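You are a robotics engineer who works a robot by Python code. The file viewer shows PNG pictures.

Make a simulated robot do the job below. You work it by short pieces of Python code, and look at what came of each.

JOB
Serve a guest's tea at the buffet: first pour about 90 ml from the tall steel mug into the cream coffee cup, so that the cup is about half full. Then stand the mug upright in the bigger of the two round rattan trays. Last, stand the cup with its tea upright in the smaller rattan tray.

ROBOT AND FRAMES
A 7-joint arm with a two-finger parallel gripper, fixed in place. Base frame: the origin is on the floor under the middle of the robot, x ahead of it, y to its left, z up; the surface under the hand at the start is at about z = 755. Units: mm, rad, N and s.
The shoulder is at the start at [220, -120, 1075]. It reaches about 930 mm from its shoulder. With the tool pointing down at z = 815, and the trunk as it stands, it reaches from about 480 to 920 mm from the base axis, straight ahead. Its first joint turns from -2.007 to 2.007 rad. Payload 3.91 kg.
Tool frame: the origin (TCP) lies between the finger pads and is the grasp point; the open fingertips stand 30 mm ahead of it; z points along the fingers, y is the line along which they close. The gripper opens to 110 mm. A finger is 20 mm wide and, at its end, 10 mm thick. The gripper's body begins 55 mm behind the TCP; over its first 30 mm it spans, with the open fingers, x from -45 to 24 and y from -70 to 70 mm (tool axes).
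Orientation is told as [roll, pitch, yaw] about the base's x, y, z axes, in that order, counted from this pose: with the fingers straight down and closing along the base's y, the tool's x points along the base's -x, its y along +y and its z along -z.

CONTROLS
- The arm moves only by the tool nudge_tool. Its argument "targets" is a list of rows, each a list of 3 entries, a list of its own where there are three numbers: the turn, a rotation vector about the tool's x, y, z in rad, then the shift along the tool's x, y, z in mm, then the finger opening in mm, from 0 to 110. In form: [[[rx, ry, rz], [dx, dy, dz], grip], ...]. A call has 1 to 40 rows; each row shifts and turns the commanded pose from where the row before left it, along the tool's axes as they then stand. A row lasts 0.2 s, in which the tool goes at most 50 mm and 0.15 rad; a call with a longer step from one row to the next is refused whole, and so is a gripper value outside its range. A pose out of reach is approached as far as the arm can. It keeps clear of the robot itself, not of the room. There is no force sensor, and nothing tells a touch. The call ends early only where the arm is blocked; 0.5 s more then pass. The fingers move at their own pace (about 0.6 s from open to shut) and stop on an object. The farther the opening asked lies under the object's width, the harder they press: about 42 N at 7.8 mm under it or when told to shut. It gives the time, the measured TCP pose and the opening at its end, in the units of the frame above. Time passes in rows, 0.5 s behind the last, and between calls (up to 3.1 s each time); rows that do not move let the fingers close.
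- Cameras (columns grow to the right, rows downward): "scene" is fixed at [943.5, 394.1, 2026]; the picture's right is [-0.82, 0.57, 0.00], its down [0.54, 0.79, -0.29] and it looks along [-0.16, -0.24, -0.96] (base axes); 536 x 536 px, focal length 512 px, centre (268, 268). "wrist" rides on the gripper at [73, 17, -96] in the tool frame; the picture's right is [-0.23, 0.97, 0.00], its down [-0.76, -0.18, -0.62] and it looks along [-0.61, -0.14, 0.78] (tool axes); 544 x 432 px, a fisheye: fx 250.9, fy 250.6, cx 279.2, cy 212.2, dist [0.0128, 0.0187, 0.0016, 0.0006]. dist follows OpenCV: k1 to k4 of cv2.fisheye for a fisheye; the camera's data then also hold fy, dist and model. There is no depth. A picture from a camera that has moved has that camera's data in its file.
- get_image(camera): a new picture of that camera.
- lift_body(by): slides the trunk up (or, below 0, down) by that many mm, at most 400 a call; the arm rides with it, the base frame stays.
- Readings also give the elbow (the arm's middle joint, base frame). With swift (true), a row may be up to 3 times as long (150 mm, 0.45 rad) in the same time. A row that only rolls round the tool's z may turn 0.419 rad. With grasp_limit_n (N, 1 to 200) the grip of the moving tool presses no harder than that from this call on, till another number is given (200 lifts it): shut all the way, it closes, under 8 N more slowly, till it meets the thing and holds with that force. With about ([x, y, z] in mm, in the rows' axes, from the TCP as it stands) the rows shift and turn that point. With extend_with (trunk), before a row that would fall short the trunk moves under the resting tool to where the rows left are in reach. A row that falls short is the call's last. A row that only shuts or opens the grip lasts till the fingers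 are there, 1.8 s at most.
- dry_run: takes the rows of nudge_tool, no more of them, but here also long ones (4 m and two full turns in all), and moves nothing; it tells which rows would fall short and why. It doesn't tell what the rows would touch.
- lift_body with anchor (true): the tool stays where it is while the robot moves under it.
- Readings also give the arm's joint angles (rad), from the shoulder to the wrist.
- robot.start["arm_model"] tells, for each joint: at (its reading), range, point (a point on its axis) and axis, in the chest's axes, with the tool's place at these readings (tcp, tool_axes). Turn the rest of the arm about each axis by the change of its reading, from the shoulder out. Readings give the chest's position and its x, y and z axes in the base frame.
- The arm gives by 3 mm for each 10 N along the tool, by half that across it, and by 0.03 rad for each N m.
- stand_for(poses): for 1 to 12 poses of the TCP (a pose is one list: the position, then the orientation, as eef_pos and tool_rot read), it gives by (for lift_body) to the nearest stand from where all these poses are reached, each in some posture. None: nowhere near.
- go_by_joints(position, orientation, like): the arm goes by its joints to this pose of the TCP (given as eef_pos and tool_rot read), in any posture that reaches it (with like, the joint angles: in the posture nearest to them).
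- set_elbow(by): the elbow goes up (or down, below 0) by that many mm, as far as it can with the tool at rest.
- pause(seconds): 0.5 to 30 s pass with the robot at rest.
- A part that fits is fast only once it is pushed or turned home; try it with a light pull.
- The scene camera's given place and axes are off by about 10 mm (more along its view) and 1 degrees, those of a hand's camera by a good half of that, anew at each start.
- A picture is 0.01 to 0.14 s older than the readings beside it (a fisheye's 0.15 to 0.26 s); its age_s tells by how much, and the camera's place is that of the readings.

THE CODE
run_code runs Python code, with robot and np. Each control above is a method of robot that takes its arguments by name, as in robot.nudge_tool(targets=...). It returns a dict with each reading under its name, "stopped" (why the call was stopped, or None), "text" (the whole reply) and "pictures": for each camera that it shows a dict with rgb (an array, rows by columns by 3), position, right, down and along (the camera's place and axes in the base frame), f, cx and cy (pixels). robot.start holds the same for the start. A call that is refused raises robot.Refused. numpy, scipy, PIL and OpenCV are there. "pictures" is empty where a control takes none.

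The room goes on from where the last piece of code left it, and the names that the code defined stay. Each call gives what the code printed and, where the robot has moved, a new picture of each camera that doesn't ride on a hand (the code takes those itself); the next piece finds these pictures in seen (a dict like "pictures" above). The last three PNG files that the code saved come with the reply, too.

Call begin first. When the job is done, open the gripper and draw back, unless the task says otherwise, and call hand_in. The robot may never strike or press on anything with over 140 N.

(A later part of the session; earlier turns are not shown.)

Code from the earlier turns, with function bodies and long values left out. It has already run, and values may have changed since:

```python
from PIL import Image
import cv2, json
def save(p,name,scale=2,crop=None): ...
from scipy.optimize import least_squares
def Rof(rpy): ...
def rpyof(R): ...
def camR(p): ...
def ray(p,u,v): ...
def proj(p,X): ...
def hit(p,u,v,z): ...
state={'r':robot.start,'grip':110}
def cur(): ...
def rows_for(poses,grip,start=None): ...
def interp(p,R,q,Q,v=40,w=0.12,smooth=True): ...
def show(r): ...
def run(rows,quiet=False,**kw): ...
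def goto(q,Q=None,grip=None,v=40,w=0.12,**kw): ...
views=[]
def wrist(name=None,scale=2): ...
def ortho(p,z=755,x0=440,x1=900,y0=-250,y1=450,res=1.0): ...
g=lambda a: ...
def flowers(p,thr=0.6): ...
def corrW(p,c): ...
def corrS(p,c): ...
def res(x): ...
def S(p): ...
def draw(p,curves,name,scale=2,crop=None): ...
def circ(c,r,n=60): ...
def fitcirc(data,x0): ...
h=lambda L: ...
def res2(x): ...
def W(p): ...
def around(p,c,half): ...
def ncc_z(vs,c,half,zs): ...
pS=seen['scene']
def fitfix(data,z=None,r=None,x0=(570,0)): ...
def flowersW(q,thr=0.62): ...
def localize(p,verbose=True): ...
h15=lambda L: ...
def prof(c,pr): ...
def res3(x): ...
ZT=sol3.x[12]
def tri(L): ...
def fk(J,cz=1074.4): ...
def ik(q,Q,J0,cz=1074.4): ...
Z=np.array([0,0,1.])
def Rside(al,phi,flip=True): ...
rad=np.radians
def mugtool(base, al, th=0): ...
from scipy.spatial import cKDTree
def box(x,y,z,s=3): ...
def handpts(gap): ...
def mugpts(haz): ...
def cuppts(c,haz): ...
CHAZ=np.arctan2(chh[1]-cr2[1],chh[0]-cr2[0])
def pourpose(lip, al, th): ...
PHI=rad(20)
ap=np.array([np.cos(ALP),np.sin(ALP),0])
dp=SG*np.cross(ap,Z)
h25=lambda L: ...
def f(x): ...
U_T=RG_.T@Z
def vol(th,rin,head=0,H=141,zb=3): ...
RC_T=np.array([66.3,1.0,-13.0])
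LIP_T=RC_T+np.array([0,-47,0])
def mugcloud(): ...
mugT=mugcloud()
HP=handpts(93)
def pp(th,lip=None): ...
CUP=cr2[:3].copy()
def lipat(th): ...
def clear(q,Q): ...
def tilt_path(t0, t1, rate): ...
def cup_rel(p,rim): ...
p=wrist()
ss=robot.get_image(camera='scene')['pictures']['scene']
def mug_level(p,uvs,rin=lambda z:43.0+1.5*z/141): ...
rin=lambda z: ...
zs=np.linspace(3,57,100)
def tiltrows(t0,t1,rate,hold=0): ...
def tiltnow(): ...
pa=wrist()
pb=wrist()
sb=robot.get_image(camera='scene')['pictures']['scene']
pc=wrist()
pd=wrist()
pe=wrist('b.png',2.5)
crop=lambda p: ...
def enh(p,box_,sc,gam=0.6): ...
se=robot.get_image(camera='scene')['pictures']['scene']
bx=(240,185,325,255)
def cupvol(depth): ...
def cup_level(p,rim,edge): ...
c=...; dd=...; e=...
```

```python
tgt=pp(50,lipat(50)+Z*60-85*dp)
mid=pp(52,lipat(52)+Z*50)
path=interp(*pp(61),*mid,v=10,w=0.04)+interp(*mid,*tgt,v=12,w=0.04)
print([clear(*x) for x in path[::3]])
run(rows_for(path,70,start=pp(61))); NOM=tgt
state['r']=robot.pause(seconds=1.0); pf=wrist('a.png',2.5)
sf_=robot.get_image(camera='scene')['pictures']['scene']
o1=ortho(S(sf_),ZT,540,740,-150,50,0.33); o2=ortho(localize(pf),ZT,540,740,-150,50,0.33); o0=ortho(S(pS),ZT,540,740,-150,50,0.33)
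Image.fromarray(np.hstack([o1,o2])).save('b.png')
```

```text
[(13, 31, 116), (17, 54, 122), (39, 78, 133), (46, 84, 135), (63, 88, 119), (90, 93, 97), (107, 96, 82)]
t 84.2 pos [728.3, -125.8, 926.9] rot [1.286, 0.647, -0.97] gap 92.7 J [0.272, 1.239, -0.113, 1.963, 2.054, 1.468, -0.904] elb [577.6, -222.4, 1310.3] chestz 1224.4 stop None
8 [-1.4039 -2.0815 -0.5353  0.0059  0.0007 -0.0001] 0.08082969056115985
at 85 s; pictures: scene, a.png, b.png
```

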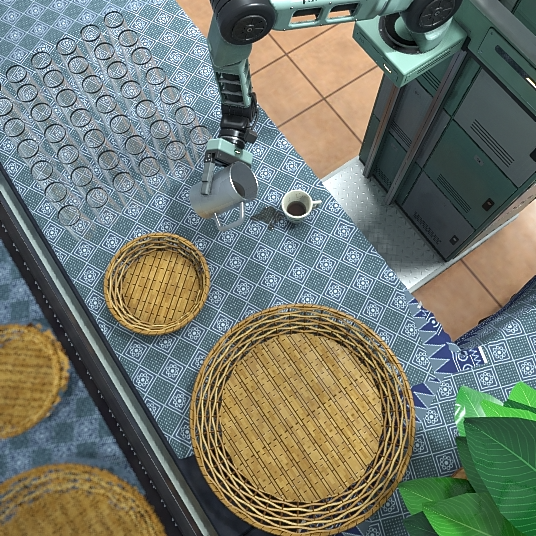

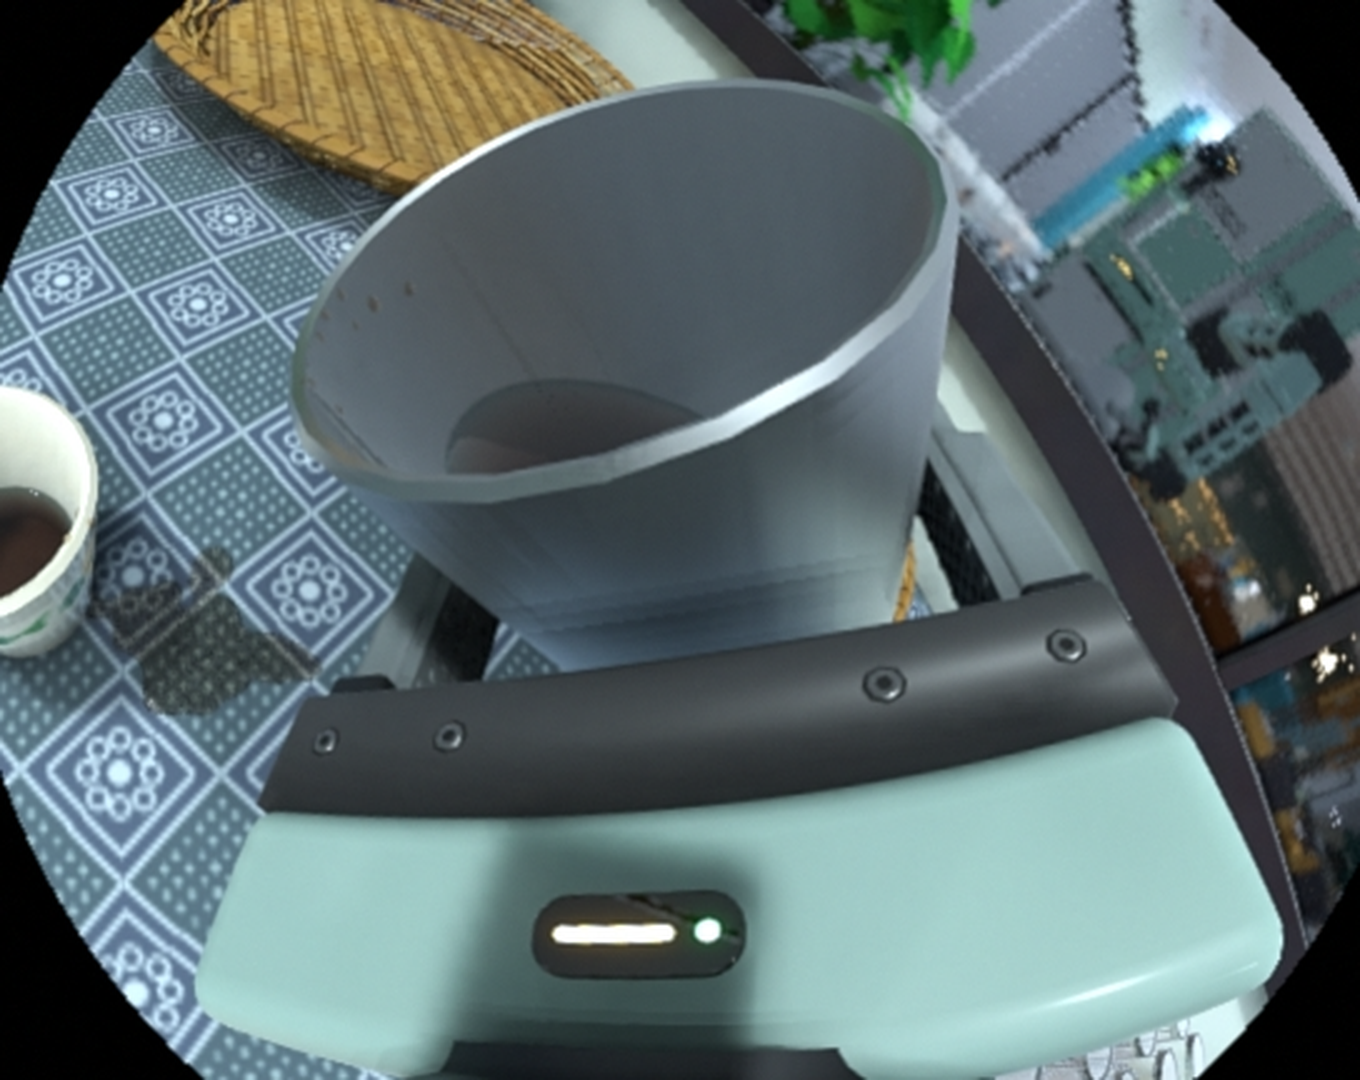

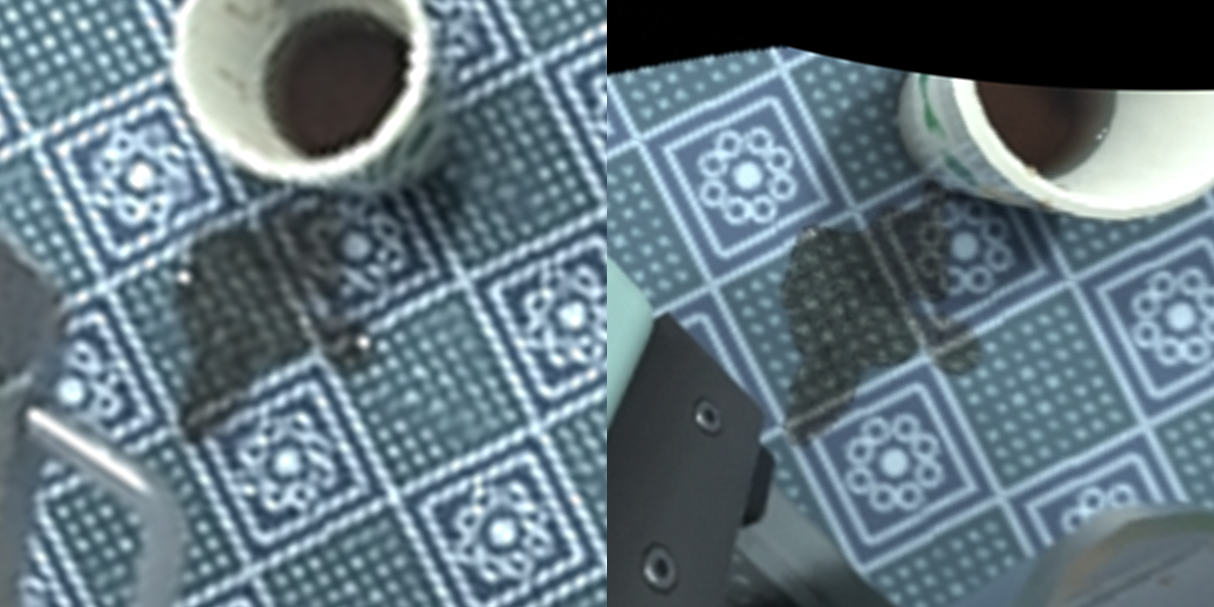

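```python
h3=lambda L,ox,oy: [((u-ox-1)/3,(v-oy-1)/3+60) for u,v in L]
rim_c=[(2,930),(40,822),(110,766),(210,750),(300,770),(370,812),(20,1030),(80,1130),(170,1185),(270,1203),(370,1178)]
for nm,p_,off,edge in (('pb',pb,(720,0),[(815,340),(850,305),(885,294),(960,322),(1000,375)]),('pc',pc,(0,690),[(90,1020),(130,980),(180,966),(240,985),(290,1030)]),('pd',pd,(720,690),[(805,1010),(850,965),(905,949),(960,962),(1010,1005)])):
    c,e,dd=cup_level(p_,h3(rim_c,0,690),h3(edge,*off)); print(nm,c,e.std().round(2),dd,[round(cupvol(d)) for d in dd],p_['age_s'])
ths=np.arange(55,82,0.25); VT=np.array([vol(rad(t),rin) for t in ths]); Vr=lambda t: np.interp(t,ths,VT)
def sim(seq,t0,V,off,k,pw,T):
    # seq: tilt at the end of each row
    tt=np.arange(len(seq)+1)*0.2; th=np.r_[t0,seq]; dt=0.005; out=[]; y=t0
    for t in np.arange(0,T,dt):
        y+=(np.interp(t-0.15,tt,th)-y)*dt/0.12
        E=max(0,V-Vr(y)-off); Q=k*(E/37)**pw; V-=Q*dt; out.append((t,y,V,Q,E))
    return np.array(out)
s6=np.linspace(0,1,7)[1:]; seq1=61.2+6*s6*s6*(3-2*s6)
for off,k,pw in ((12,45,1.3),(12,55,1.3),(10,55,1.5),(8,50,1.7),(12,45,1.0)):
    o=sim(seq1,61.2,305,off,k,pw,4.2); print(off,k,pw,[(t,round(305-np.interp(t,o[:,0],o[:,2]),1),round(np.interp(t,o[:,0],o[:,3]))) for t in (1.4,2.45,3.45,4.1)])
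```

```text
pb [580.3085 -26.227  822.2498] 0.44 [59.5  55.4  54.25 55.8  56.7 ] [7, 15, 17, 14, 13] 0.187
pc [580.1637 -25.6799 822.3054] 0.44 [54.35 50.5  48.7  49.   48.25] [17, 25, 29, 29, 30] 0.209
pd [580.1492 -25.6727 822.3061] 0.44 [49.4  45.8  43.7  43.25 43.8 ] [28, 36, 41, 42, 40] 0.2
12 45 1.3 [(1.4, np.float64(14.8), 40), (2.45, np.float64(39.0), 11), (3.45, np.float64(45.9), 4), (4.1, np.float64(47.9), 2)]
12 55 1.3 [(1.4, np.float64(17.1), 44), (2.45, np.float64(41.8), 10), (3.45, np.float64(47.6), 3), (4.1, np.float64(49.1), 2)]
10 55 1.5 [(1.4, np.float64(17.8), 46), (2.45, np.float64(42.1), 10), (3.45, np.float64(47.9), 3), (4.1, np.float64(49.6), 2)]
8 50 1.7 [(1.4, np.float64(17.5), 46), (2.45, np.float64(41.5), 10), (3.45, np.float64(47.6), 4), (4.1, np.float64(49.6), 2)]
12 45 1.0 [(1.4, np.float64(15.8), 40), (2.45, np.float64(41.6), 12), (3.45, np.float64(48.7), 4), (4.1, np.float64(50.4), 2)]
at 85 s; pictures: none, as the robot has not moved
```

```python
obsT=np.array([1.5,2.5,3.5,4.2]); obsV=np.array([17.5,33,44,50])
models=[]
for off in (-20,-10,0,6):
    for pw in (1.2,1.6,2.0):
        def f(x):
            o=sim(seq1,61.2,305,off,x[0],pw,4.3); return 305-np.interp(obsT,o[:,0],o[:,2])-obsV
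        s_=least_squares(f,[15.]); models.append((off,s_.x[0],pw)); print(off,pw,s_.x.round(1),s_.fun.round(1))
def pulse(t0,t1,t2,nu,nh,nd):
    sm=lambda n:(lambda s:s*s*(3-2*s))(np.linspace(0,1,n+1)[1:])
    return np.r_[t0+(t1-t0)*sm(nu),[t1]*nh,t1+(t2-t1)*sm(nd)]
for t1,nh in ((71.5,4),(72,3),(72.5,3),(73,2),(73.5,2),(74,1),(74,2)):
    sq=pulse(64,t1,62,3,nh,3)
    print(t1,nh,[int(round(254.5-sim(sq,64,254.5,*m,3)[-1,2])) for m in models+[(12,45,1.3)]])
CUP2=np.array([580.3,-25.7,822.3])
ct=cKDTree(cuppts(CUP2,CHAZ)+[0,0,2.3])
def lip2(th): return CUP2+Z*(47*np.tan(rad(90-th))+8)+6*dp
for t in (58,62,64,68,72,75):
    q,Q=pp(t,lip2(t)); print(t,(lip2(t)-CUP2).round(1),ct.query(q+mugT@Q.T)[0].min().round(1),ct.query(q+HP@Q.T)[0].min().round(1))
```

```text
-20 1.2 [10.4] [-4.5 -1.2  1.   1.8]
-20 1.6 [9.1] [-4.1 -0.1  1.   1. ]
-20 2.0 [7.9] [-3.6  0.8  1.   0.2]
-10 1.2 [13.6] [-4.3 -0.3  1.1  1.2]
-10 1.6 [12.8] [-3.7  0.9  1.   0.2]
-10 2.0 [12.1] [-2.9  1.8  0.8 -0.8]
0 1.2 [19.1] [-3.8  0.9  1.2  0. ]
0 1.6 [20.] [-2.8  2.1  0.7 -1.3]
0 2.0 [20.8] [-1.6  2.9  0.2 -2.5]
6 1.2 [24.8] [-3.2  2.   0.9 -1.2]
6 1.6 [27.9] [-1.8  3.   0.2 -2.6]
6 2.0 [31.2] [-0.4  3.6 -0.6 -3.9]
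71.5 4 [31, 34, 36, 33, 36, 39, 35, 39, 41, 37, 41, 43, 45]
72 3 [29, 33, 36, 31, 35, 39, 34, 39, 42, 37, 41, 45, 46]
72.5 3 [32, 36, 40, 34, 39, 43, 38, 43, 48, 41, 47, 51, 51]
73 2 [28, 33, 37, 31, 36, 41, 34, 41, 46, 38, 45, 50, 50]
73.5 2 [31, 36, 41, 33, 40, 46, 37, 45, 52, 41, 49, 56, 54]
74 1 [26, 31, 36, 28, 34, 40, 32, 39, 46, 35, 44, 51, 49]
74 2 [33, 39, 45, 36, 43, 50, 41, 49, 57, 45, 54, 62, 59]
58 [-5.2  3.  37.4] 7.6 0.2
62 [-5.2  3.  33. ] 7.7 0.6
64 [-5.2  3.  30.9] 7.7 1.0
68 [-5.2  3.  27. ] 7.9 2.7
72 [-5.2  3.  23.3] 7.9 5.1
75 [-5.2  3.  20.6] 8.1 6.7
at 85 s; pictures: none, as the robot has not moved
```

```python
def need(t,off,m=7):
    for hz in np.arange(20,70,0.5):
        q,Q=pp(t,CUP2+Z*hz+off*dp)
        if ct.query(np.vstack([q+mugT@Q.T,q+HP@Q.T]))[0].min()>=m: return hz
for off in (0,3,6): print(off,[need(t,off) for t in (58,62,64,68,73)])
OFF=5; TT=[55,58,62,64,68,73,76]; HH=[need(t,OFF) for t in TT]; print(HH)
def lip2(th): return CUP2+Z*np.interp(th,TT,HH)+OFF*dp
p2_=lambda t: pp(t,lip2(t))
mid=pp(55,lip2(55)+Z*30)
path=interp(*cur(),*mid,v=12,w=0.04)+interp(*mid,*p2_(62),v=6,w=0.02)
print([clear(*x)[0] for x in path[::2]])
run(rows_for(path,70)); state['r']=robot.pause(seconds=1.5); print(tiltnow(),lip2(62))
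p=wrist(); q,R=cur(); lip=q+R@LIP_T
draw(W(p),[circ(CUP2,40,90),[lip-Z*k for k in range(0,90,3)]],'a.png',2.5);
ss=robot.get_image(camera='scene')['pictures']['scene']
draw(S(ss),[circ(CUP,40,90),[lip-Z*k for k in range(0,90,3)]],'b.png',8,(220,150,340,250));
```

```text
0 [np.float64(53.5), np.float64(49.0), np.float64(46.5), np.float64(24.0), np.float64(20.0)]
3 [np.float64(55.5), np.float64(50.5), np.float64(48.0), np.float64(43.5), np.float64(20.5)]
6 [np.float64(57.0), np.float64(52.0), np.float64(49.5), np.float64(45.0), np.float64(39.5)]
[np.float64(60.5), np.float64(56.5), np.float64(51.5), np.float64(49.0), np.float64(45.0), np.float64(38.5), np.float64(20.0)]
[105, 97, 80, 63, 47, 37, 34, 31, 24, 16, 10, 7]
t 90.0 pos [641.9, -72.9, 884.6] rot [1.39, 0.461, -0.918] gap 92.7 J [0.22, 1.422, -0.079, 2.131, 2.162, 1.707, -1.4] elb [592.6, -206.3, 1245.2] chestz 1224.0 stop None
(61.68, array([577.4, -23.4, 875.8])) [575.9699 -23.2    873.8   ]
at 92 s; pictures: scene, a.png, b.png
```

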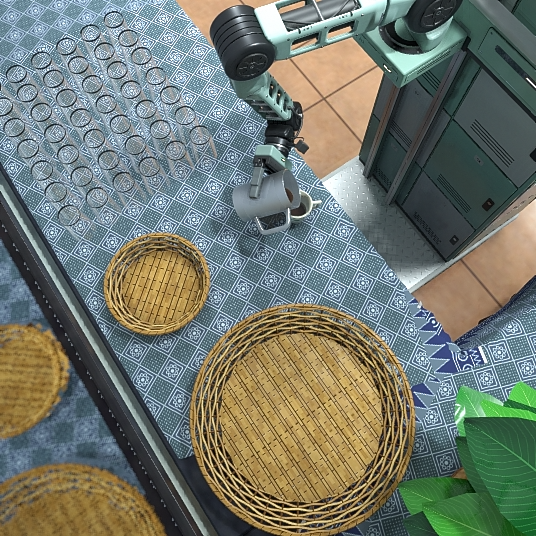

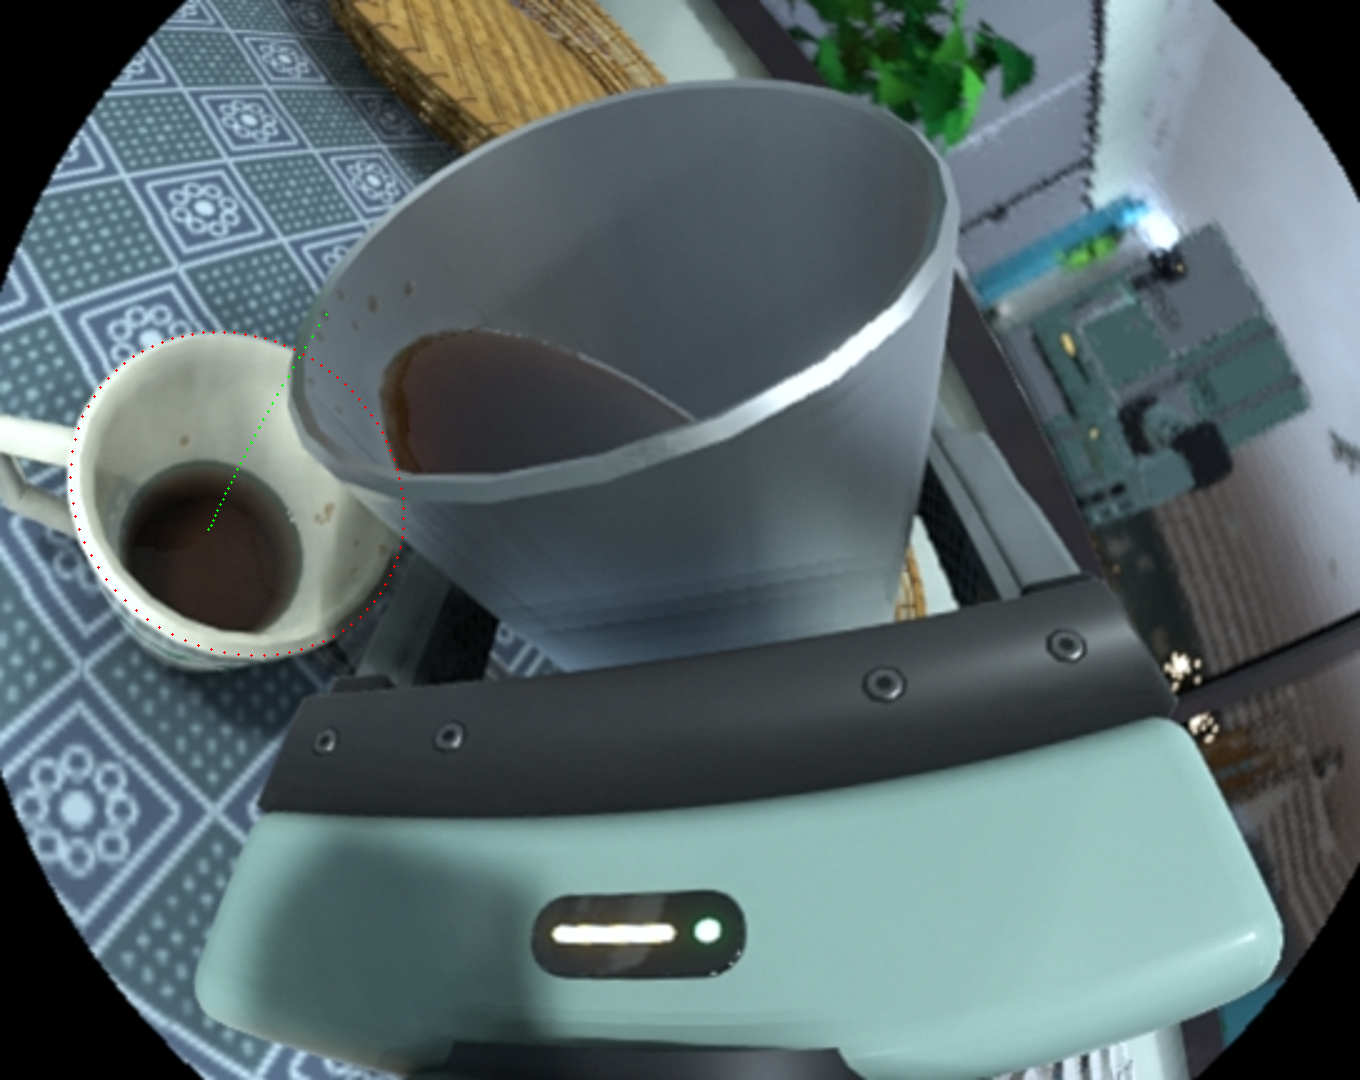

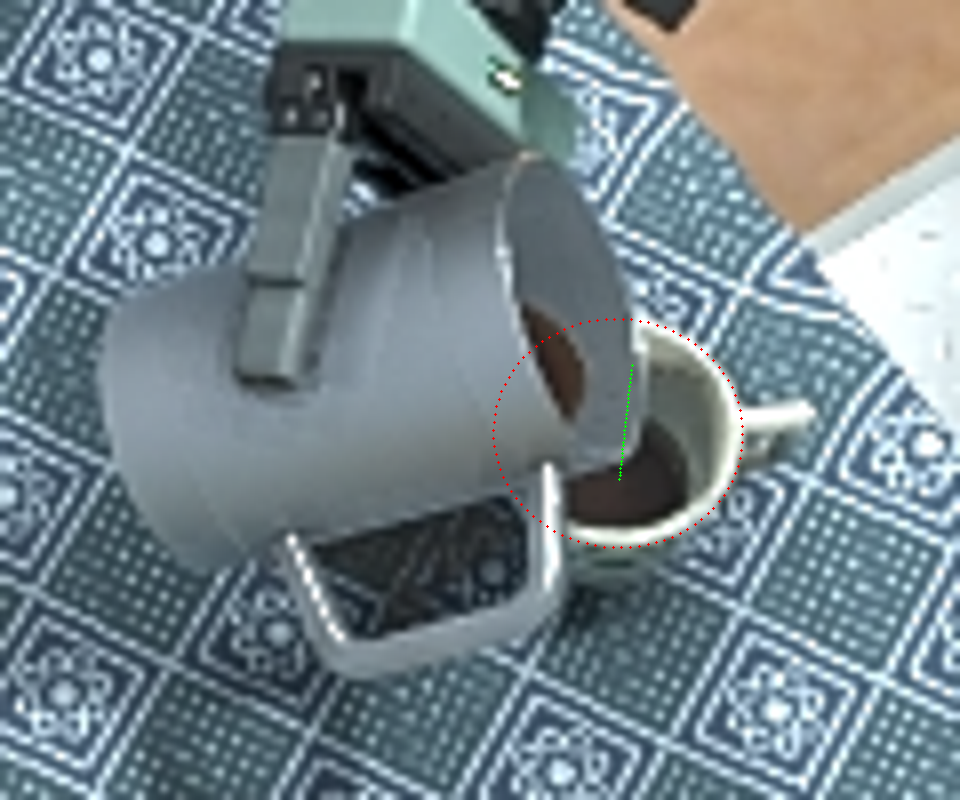

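```python
c,e=cup_rel(pb,h3(rim_c,0,690))
for uv,dz in (((880,370),55),((905,335),55)):
    X=hit(W(pb),*h3([uv],720,0)[0],c[2]-dz); lipb=pb['tcp']+pb['R']@LIP_T; print('landing rel lip',(X-lipb)@dp,(X-lipb)@ap,(X-lipb)[2],'lip rel cup',(lipb-c)@dp,(lipb-c)@ap)
def clr(t,off,hz):
    q,Q=pp(t,CUP2+Z*hz+off*dp); return ct.query(q+mugT@Q.T)[0].min().round(1),ct.query(q+HP@Q.T)[0].min().round(1)
TT=[58,62,64,68,73,76]; OO=[-6,-3,-2,0.5,3,4]; HH=[33,30,28,26,23,22]
for t,o,hz in zip(TT,OO,HH): print(t,o,hz,clr(t,o,hz))
```

```text
landing rel lip 15.439323843595336 5.573115213252098 -80.80927495453648 lip rel cup -7.415052814584132 -0.9907411610347339
landing rel lip 13.96197651109878 15.688807253150069 -80.80927495453648 lip rel cup -7.415052814584132 -0.9907411610347339
58 -6 33 (np.float64(10.0), np.float64(7.6))
62 -3 30 (np.float64(9.2), np.float64(7.6))
64 -2 28 (np.float64(8.5), np.float64(8.2))
68 0.5 26 (np.float64(8.9), np.float64(8.0))
73 3 23 (np.float64(9.4), np.float64(8.3))
76 4 22 (np.float64(10.6), np.float64(8.6))
at 92 s; pictures: none, as the robot has not moved
```

```python
def lip3(th): return CUP2+Z*np.interp(th,TT,HH)+(np.interp(th,TT,OO)+1.5)*dp
p3=lambda t: pp(t,lip3(t))
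back=pp(62,lip2(62)-7*dp)
path=interp(*cur(),*back,v=4,w=0.02)+interp(*back,*p3(64),v=5,w=0.01)
run(rows_for(path,70),quiet=True); state['r']=robot.pause(seconds=1.5); print(tiltnow(),lip3(64))
p=wrist(); q,R=cur(); lip=q+R@LIP_T
draw(W(p),[circ(CUP2,40,90),[lip-Z*k for k in range(0,90,3)]],'a.png',2.5);
```

```text
(64.24, array([579.7, -25.2, 849.3])) [580.733 -25.95  850.3  ]
at 96 s; pictures: scene, a.png
```

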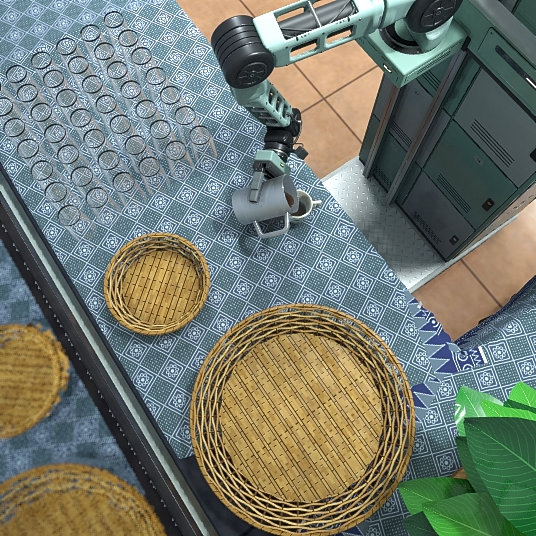

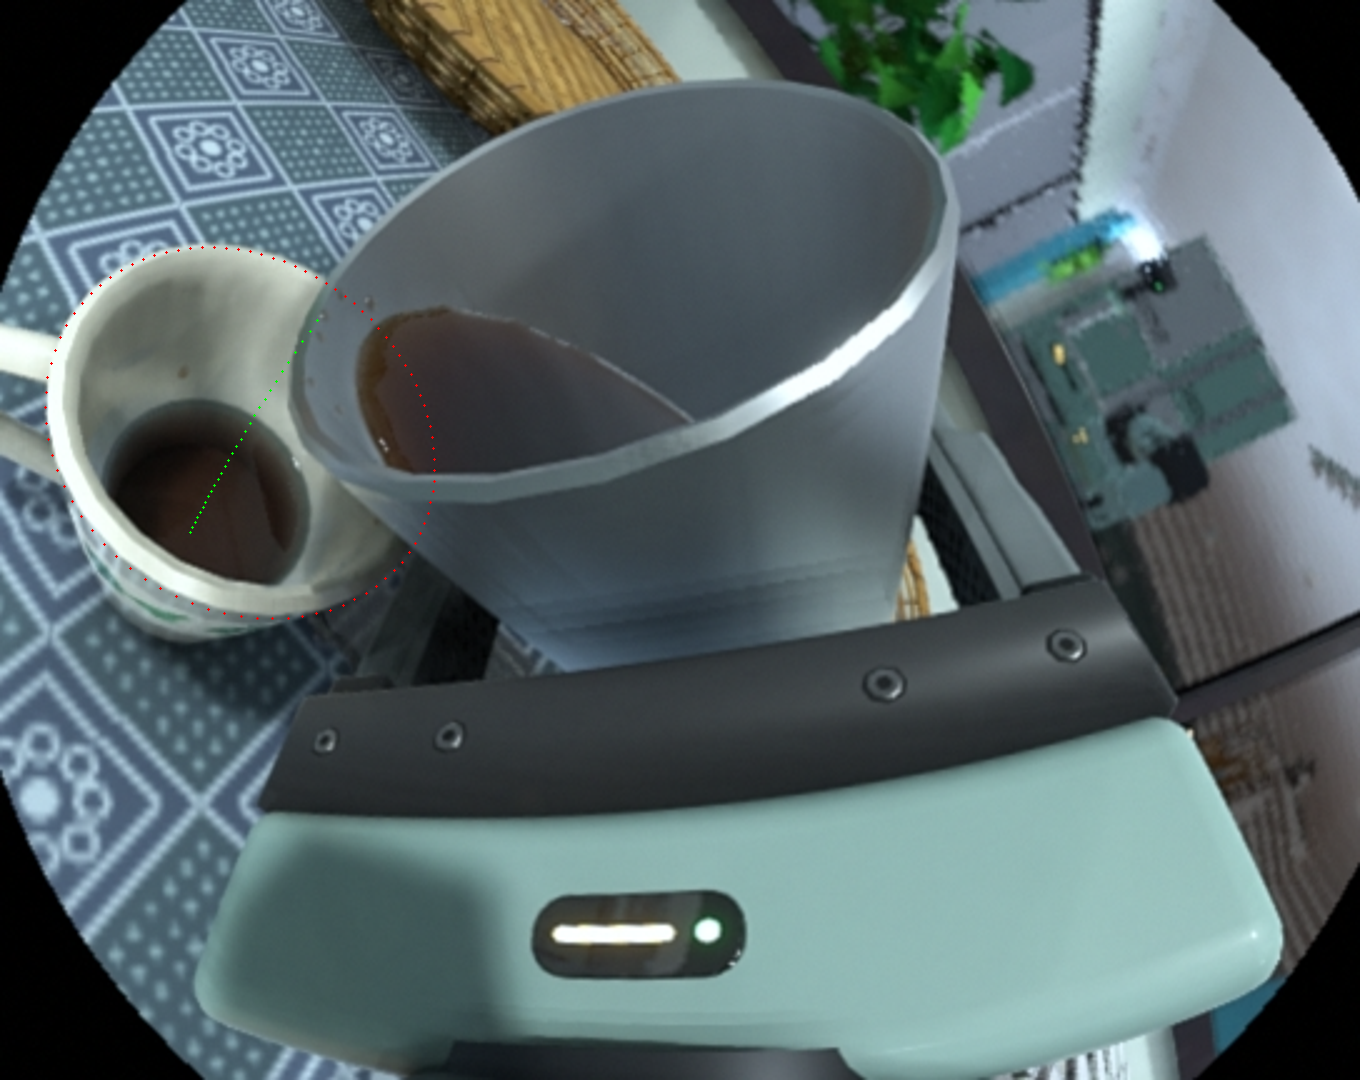

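```python
sq=pulse(64,72.6,62,3,3,3)
run(rows_for([p3(t) for t in sq],70,start=p3(64)),quiet=True); print(tiltnow()); pa2=wrist()
state['r']=robot.pause(seconds=1.0); pb2=wrist()
state['r']=robot.pause(seconds=3.0); pe2=wrist('b.png',2.5)
Image.fromarray(np.hstack([crop(pa2),crop(pb2)])).save('a.png')
```

```text
(62.38, array([580. , -26.2, 851.2]))
at 102 s; pictures: scene, b.png, a.png
```

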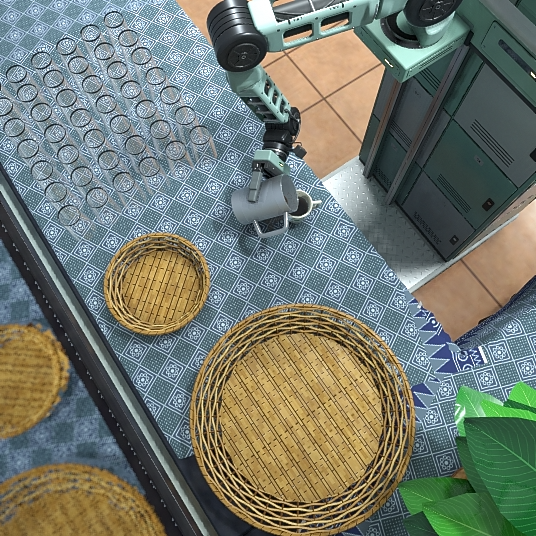

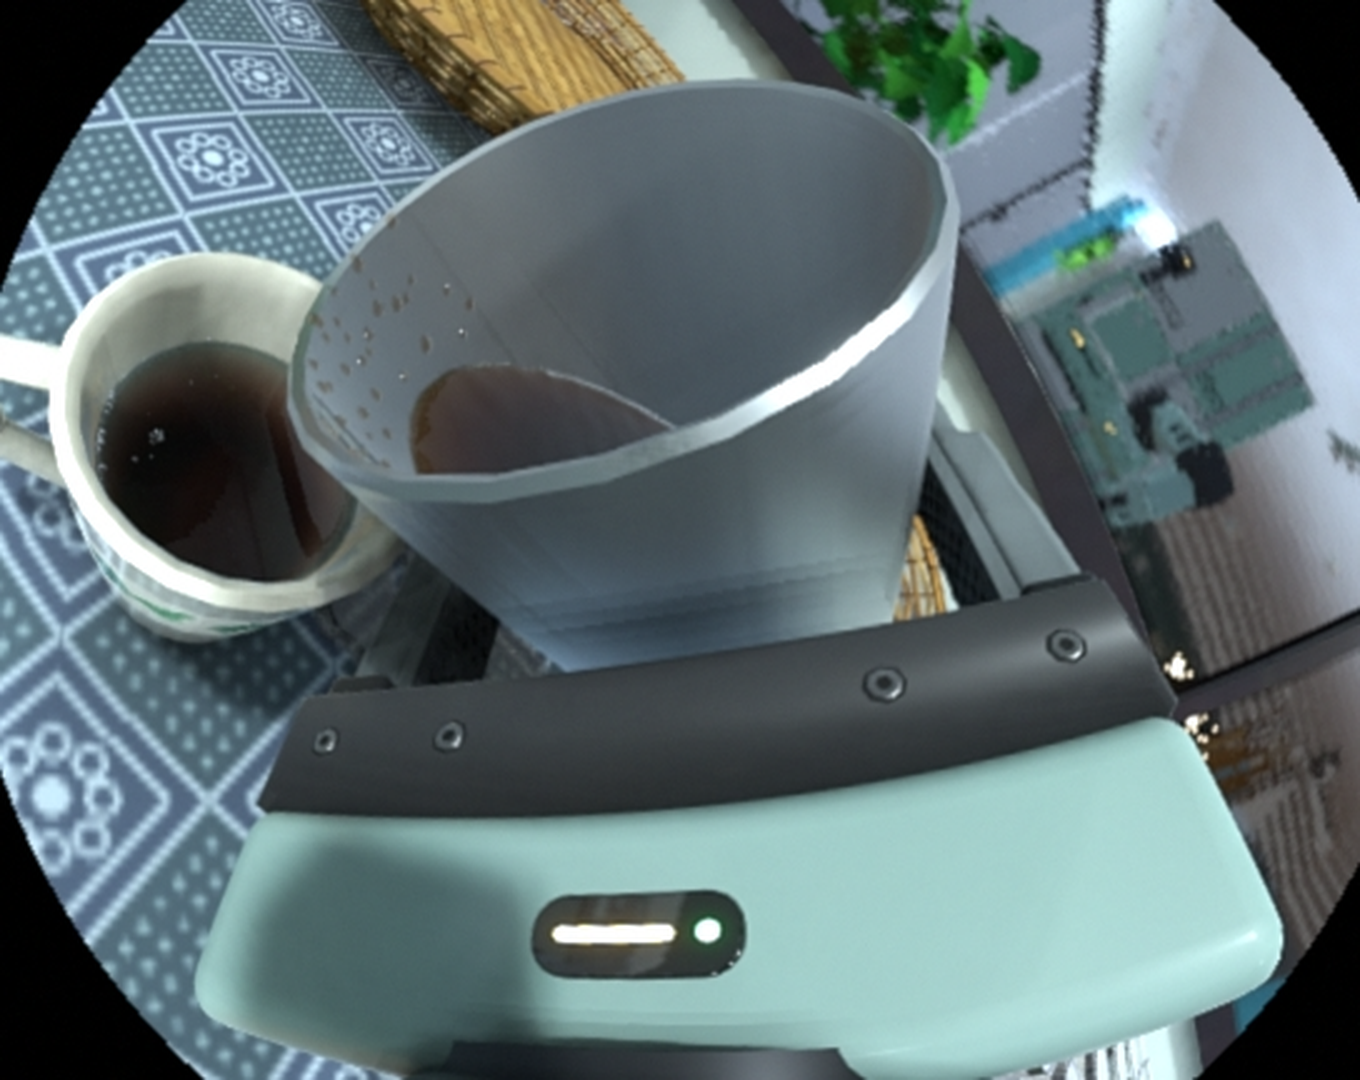

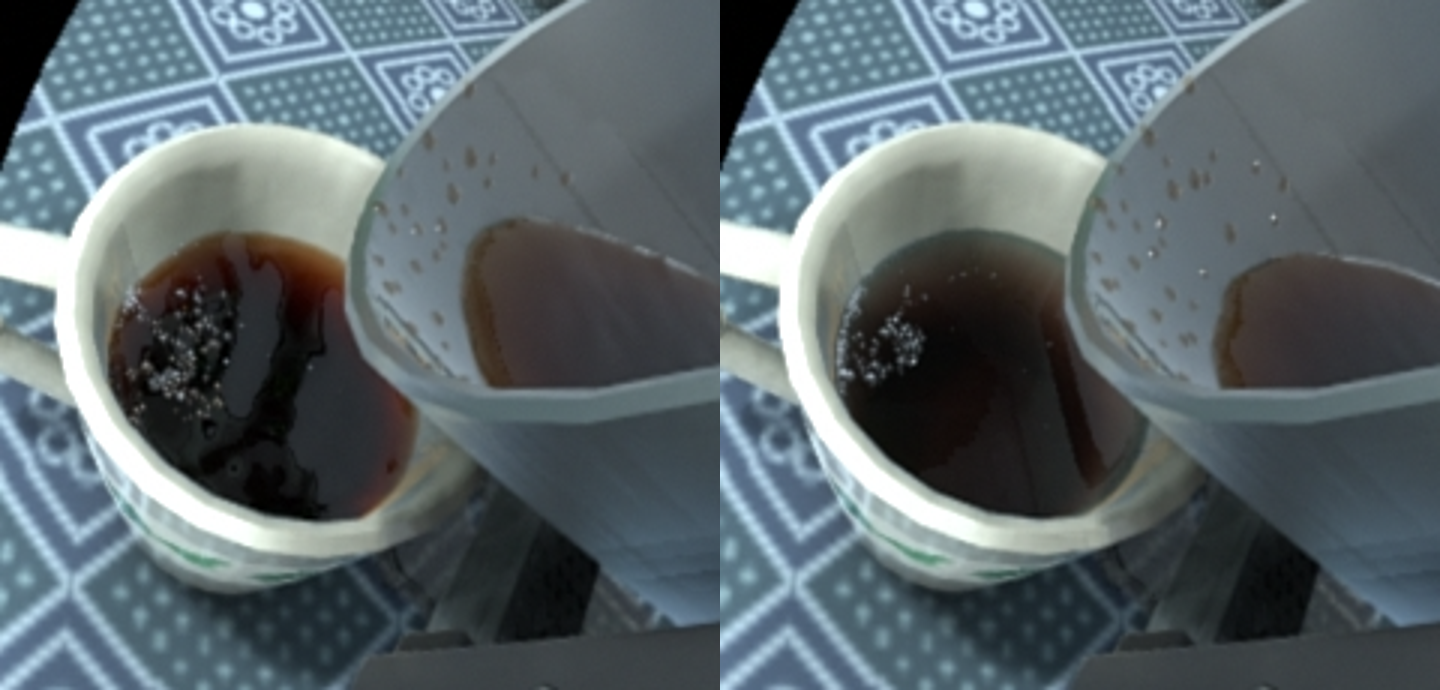

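```python
c,e,dd=cup_level(pe2,h25([(49,400),(68,330),(120,275),(210,252),(280,263),(320,282),(62,480),(115,555),(190,603),(270,614),(340,595),(395,545)]),h25([(110,388),(150,355),(215,341),(260,350),(290,365),(352,520),(335,552)]))
print(c,e,dd,[round(cupvol(d)) for d in dd])
draw(W(pe2),[circ(c,40,90),circ(c-Z*np.median(dd),36-12.4*np.median(dd)/63.5,90)],'a.png',6,(0,85,180,270))
up=pp(58,lip3(62)+Z*35-6*dp)
path=interp(*p3(62),*up,v=6,w=0.02)+interp(*up,*pp(30,lipat(30)+Z*10),v=14,w=0.06)+interp(*pp(30,lipat(30)+Z*10),*pp(0),v=14,w=0.07)
print([clear(*x)[0] for x in path[::2]])
run(rows_for(path,70,start=p3(62)))
state['r']=robot.pause(seconds=1.0)
sg=robot.get_image(camera='scene')['pictures']['scene']
Image.fromarray(np.hstack([ortho(S(sf_),ZT,500,740,-150,70,0.33),ortho(S(sg),ZT,500,740,-150,70,0.33)])).save('b.png')
```

```text
[579.8033 -24.3786 823.1126] [-0.7 -0.5  0.  -0.1  0.4  0.4 -0.2  0.3  0.9  0.6 -0.1 -1.3] [22.3  21.75 21.05 20.7  20.55 22.   23.8 ] [99, 101, 103, 105, 105, 100, 95]
[6, 5, 11, 19, 21, 24, 29, 34, 41, 47, 49, 50, 44, 38, 35, 39, 42]
t 109.4 pos [644.3, -77.3, 938.5] rot [0.015, 1.226, -2.083] gap 92.7 J [0.389, 1.194, 0.028, 2.119, 1.784, 1.23, -0.19] elb [560.9, -258.8, 1346.6] chestz 1243.0 stop None
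at 110 s; pictures: scene, a.png, b.png
```

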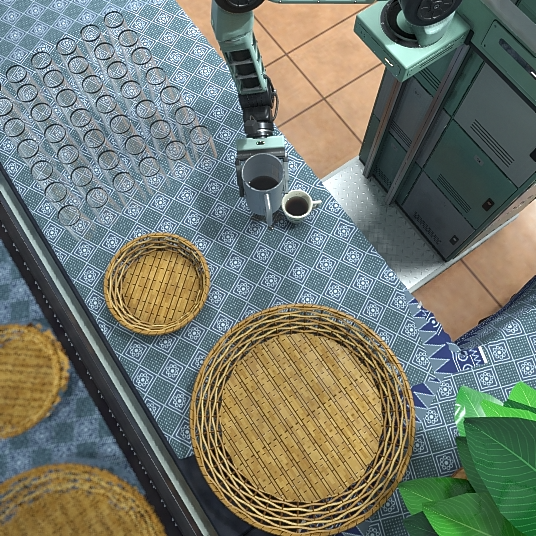

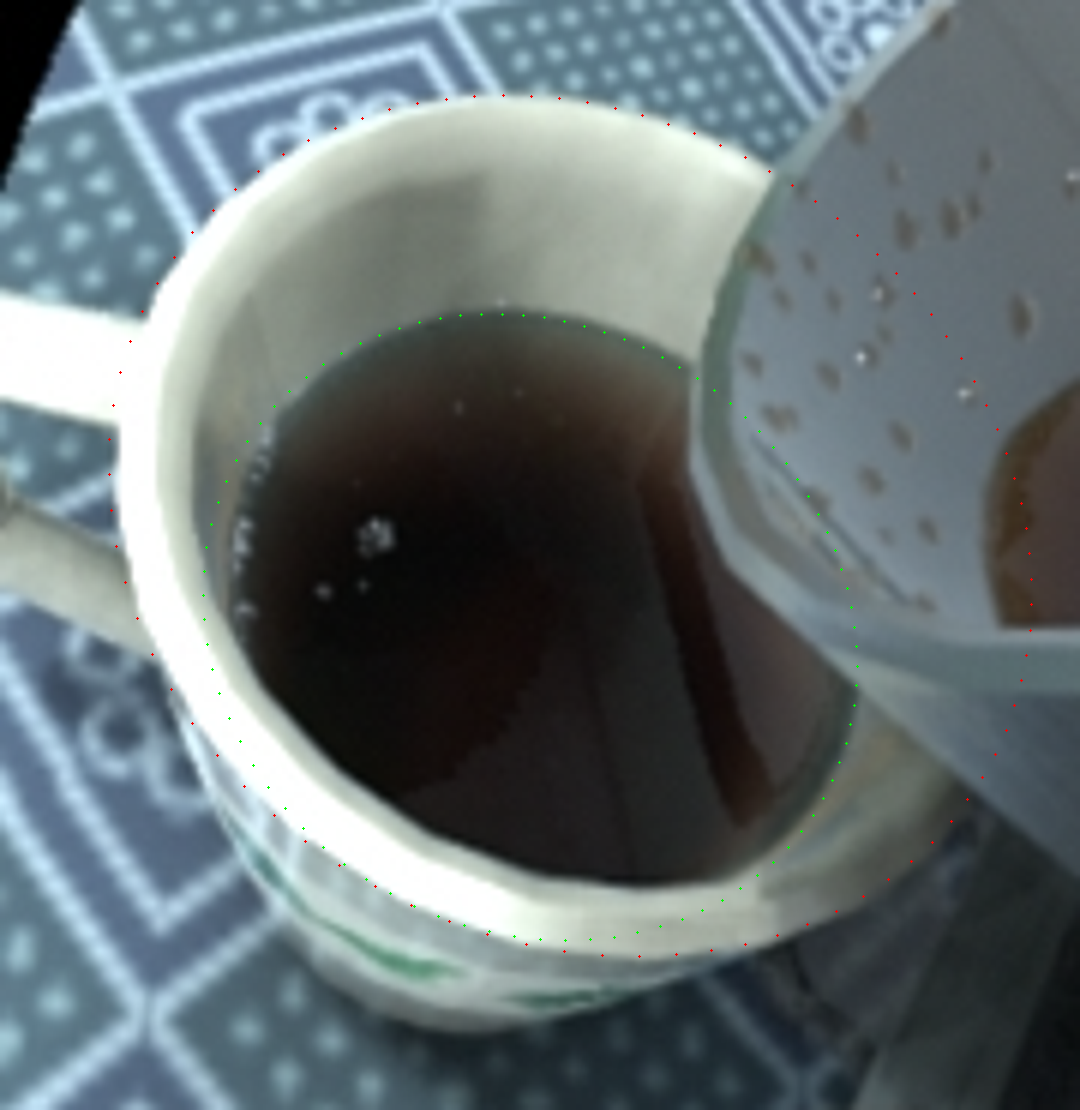

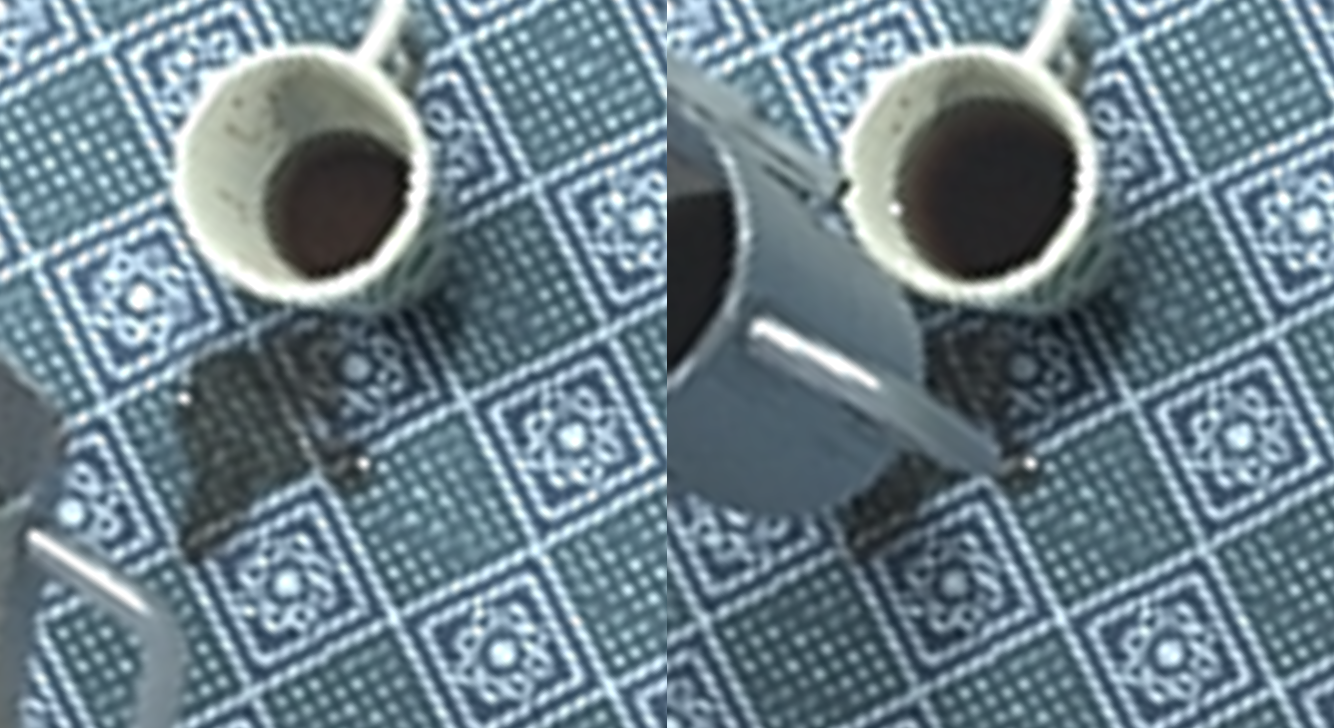

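```python
from scipy.ndimage import map_coordinates, gaussian_filter
def edges(p,c,r,angs,span=3.0,sign=1,ch=None):
    im=gaussian_filter(p['rgb'].astype(float).mean(2),0.5); out=[]
    rs=np.linspace(r-span,r+span,61)
    for a in angs:
        X=np.c_[c[0]+rs*np.cos(a),c[1]+rs*np.sin(a),np.full(len(rs),c[2])]; uv=proj(p,X)
        v=map_coordinates(im,[uv[:,1],uv[:,0]],order=3); gd=sign*np.gradient(v); k=gd.argmax()
        if 2<k<58: out.append(uv[k])
    return out
# scene: rim and tea edge
Sg=S(sg); Sf=S(sf_); S0=S(pS)
def fit_fixed_z(p,uvs,z,x0):
    s_=least_squares(lambda x:[np.hypot(*(hit(p,u,v,z)[:2]-x[:2]))-x[2] for u,v in uvs],x0,loss='soft_l1',f_scale=0.5); return s_.x,np.std(s_.fun)
for nm,Sv,d0 in (('first',Sf,41),('second',Sg,23)):
    rim=edges(Sv,CUP,40,rad(np.r_[-20:140:6,175:260:6]),3,-1); rc,e=fit_fixed_z(Sv,rim,CUP[2],[*CUP[:2],40]); print(nm,'rim',rc,e)
    te=edges(Sv,np.r_[rc[:2],CUP[2]-d0],36-12.4*d0/63.5,rad(np.r_[140:330:5]),4,1)
    s_=least_squares(lambda x:[np.hypot(*(hit(Sv,u,v,CUP[2]-x[0])[:2]-rc[:2]))-x[1] for u,v in te],[d0,30],loss='soft_l1',f_scale=0.5); print('  free',s_.x,np.std(s_.fun))
    s_=least_squares(lambda x:[np.hypot(*(hit(Sv,u,v,CUP[2]-x[0])[:2]-rc[:2]))-(36-12.4*x[0]/63.5) for u,v in te],[d0],loss='soft_l1',f_scale=0.5); print('  model',s_.x,cupvol(s_.x[0]),np.std(s_.fun))
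# mug levels
def vmug(p,uvs):
    L=mug_level(p,h25(uvs)); th=np.arccos((p['R']@U_T)[2]); return np.degrees(th).round(2),L[:,0].round(1),round(vol(th,rin,np.nanmean(L[:,0])))
v58=[v for v in views if abs(v['tcp'][2]-859.6)<1.0 and abs(v['tcp'][0]-651.8)<1.5][0]
print(vmug(v58,[(396,465),(384,410),(395,365),(430,335),(480,326),(540,331),(600,350),(660,382),(705,410)]))
print(vmug(pe,[(398,462),(387,415),(392,370),(412,345),(470,338),(540,343),(600,364),(660,396),(695,417)]))
print(vmug(views[-5],[(395,462),(381,410),(386,368),(415,341),(475,329),(540,339),(600,361),(660,396),(692,418)]))
print(vmug(views[-4],[(385,462),(360,410),(360,355),(390,316),(450,308),(530,324),(600,356),(660,396),(692,420)]))
print(vmug(pe2,[(415,465),(410,430),(418,395),(445,371),(490,364),(550,370),(600,385),(645,406),(672,424)]))
```

```text
first rim [577.1792 -27.7241  40.2954] 0.4834904726796545
  free [39.0502 25.5662] 0.1745412373866369
  model [44.1965] 39.45819649484097 0.7540697049961098
second rim [577.0738 -27.6509  40.2291] 0.5093975415050909
  free [21.8914 30.8883] 0.6190643693873252
  model [23.4235] 95.94749678593566 0.6384184931811296
(np.float64(57.94), array([-10.6,  -9.4,  -8.3,  -7.5,  -6.8,  -5.9,  -5.3,  -5.7,  -5.4]), 314)
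(np.float64(60.83), array([-12.4, -10.4,  -8.4,  -7.2,  -7.1,  -5.4,  -4.5,  -4. ,  -3.2]), 270)
(np.float64(61.68), array([-6. , -6.7, -6.8, -7.2, -7. , -6.5, -6. , -6.2, -6.3]), 261)
(np.float64(64.24), array([-5.5, -4.2, -3.9, -3.2, -2.8, -1.7, -1.2, -1.4, -1.5]), 258)
(np.float64(62.17), array([-13.5, -12.6, -11.6, -11. , -10.7,  -9.7,  -8.8,  -8.3,  -8.7]), 214)
at 110 s; pictures: none, as the robot has not moved
```

```python
ALT=rad(65); Qt=Rside(ALT,PHI)
def tcp_for(xy,z): 
    v=Qt@RC_T; return np.array([xy[0]-v[0],xy[1]-v[1],z])
MT=(862,392)
plan=[(tcp_for((700,120),945),Qt),(tcp_for(MT,945),Qt),(tcp_for(MT,828),Qt),(tcp_for(MT,835)-90*Qt[:,2],Qt)]
print(robot.dry_run(targets=rows_for(plan,70))['text'])
goto(tcp_for(MT,945),Qt,v=28,w=0.05)
goto(tcp_for(MT,850),Qt,v=14)
state['r']=robot.pause(seconds=0.6); p=wrist('a.png')
```

```text
would fall short: row 3 (row 3: the arm is stretched; short by 10.0 mm and 0.0 rad; another posture of the arm reaches the last pose; with extend_with the robot looks for a place from which the rows are in reach)
t 116.4 pos [857.9, 382.9, 943.7] rot [-0.006, 1.221, -2.012] gap 92.7 J [-0.374, 1.522, 0.382, 0.887, 1.868, 0.503, 0.546] elb [571.3, 32.4, 1225.7] chestz 1240.6 stop None
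t 119.0 pos [855.9, 383.3, 849.8] rot [-0.006, 1.221, -2.012] gap 92.7 J [-0.464, 1.834, 0.311, 0.443, 1.689, 0.543, 0.81] elb [535.2, 49.0, 1107.8] chestz 1240.6 stop None
at 120 s; pictures: scene, a.png
```

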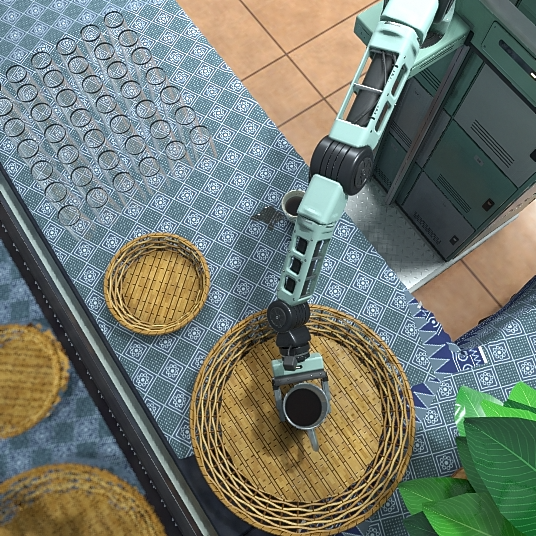

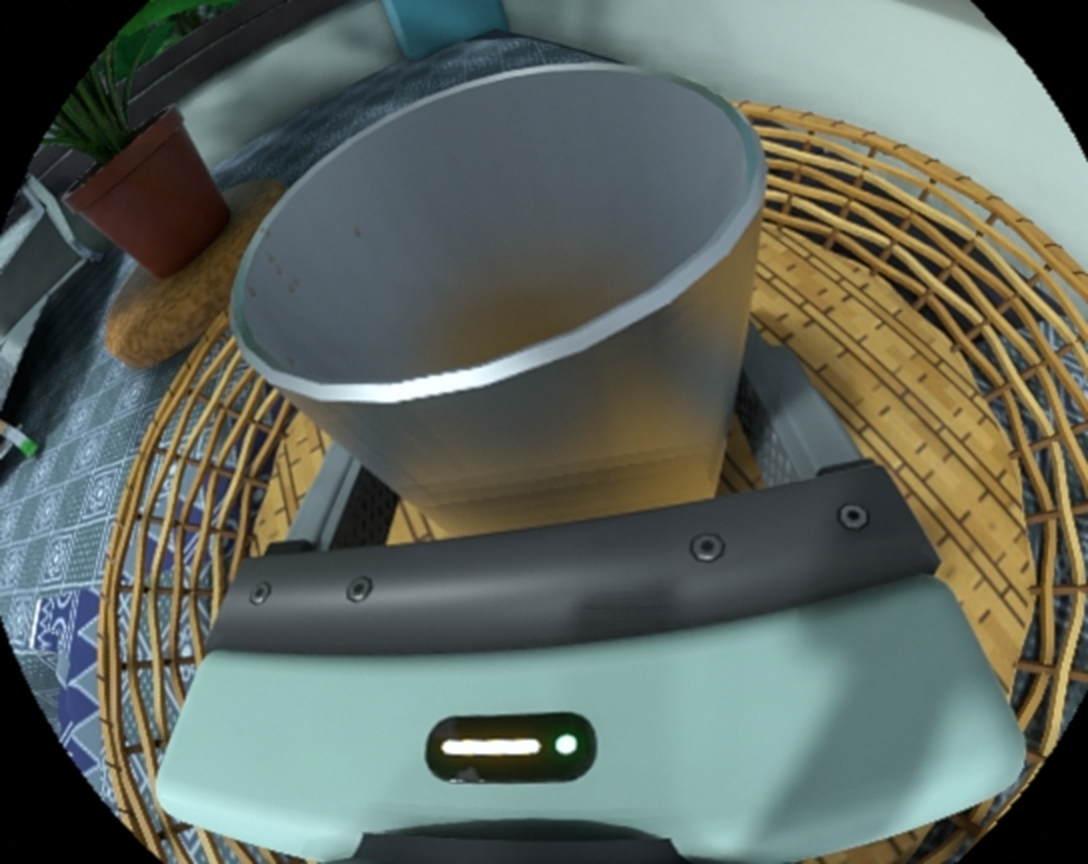

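```python
r=robot.lift_body(by=-70,anchor=True); state['r']=r; show(r)
goto(tcp_for(MT,843),Qt,v=5)
q,R=cur(); z0=q[2]; imgs=[]
dn=R.T@(-Z)
for k in range(1,7):
    run([[[0,0,0],[float(x) for x in dn*2],70],[[0,0,0],[0,0,0],70]],quiet=True); q,_=cur()
    imgs.append(wrist()); print(k,'cmd',round(z0-2*k,1),'meas',q,state['r']['tool_rot'],state['r']['finger_gap'])
def shift(a,b,bx):
    A_=g(a['rgb'])[bx[1]:bx[3],bx[0]:bx[2]]; B_=g(b['rgb'])[bx[1]:bx[3],bx[0]:bx[2]]
    fl=cv2.calcOpticalFlowFarneback(A_.astype(np.uint8),B_.astype(np.uint8),None,0.5,2,21,5,7,1.5,0); return np.median(fl.reshape(-1,2),0).round(2)
for a,b in zip(imgs,imgs[1:]): print(shift(a,b,(430,150,500,230)),shift(a,b,(170,170,260,205)))
```

```text
t 121.4 pos [856.2, 383.1, 849.8] rot [-0.008, 1.22, -2.012] gap 92.7 J [-0.389, 1.585, 0.37, 0.817, 1.85, 0.515, 0.567] elb [566.3, 34.9, 1130.6] chestz 1171.6 stop None
t 122.7 pos [856.9, 381.6, 843.4] rot [0.018, 1.223, -1.989] gap 92.7 J [-0.391, 1.606, 0.372, 0.796, 1.852, 0.52, 0.555] elb [567.8, 38.8, 1122.3] chestz 1171.6 stop None
1 cmd 841.4 meas [857.3 383.  840.5] [0.016, 1.223, -1.99] 92.7
2 cmd 839.4 meas [857.8 383.5 838.3] [0.018, 1.223, -1.989] 92.7
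3 cmd 837.4 meas [857.4 382.3 836.2] [0.016, 1.223, -1.99] 92.7
4 cmd 835.4 meas [856.5 382.  835. ] [0.016, 1.223, -1.99] 92.7
5 cmd 833.4 meas [855.7 382.2 833.2] [0.016, 1.223, -1.99] 92.7
6 cmd 831.4 meas [855.8 382.2 833. ] [0.001, 1.222, -2.005] 92.7
[ 1.03 -0.17] [0.01 0.  ]
[ 0.94 -1.45] [ 0.   -0.02]
[ 2.05 -2.79] [-0.  0.]
[-0.45 -0.01] [-0.03  0.  ]
[ 0.95 -1.34] [-0.02 -0.04]
at 126 s; pictures: scene
```

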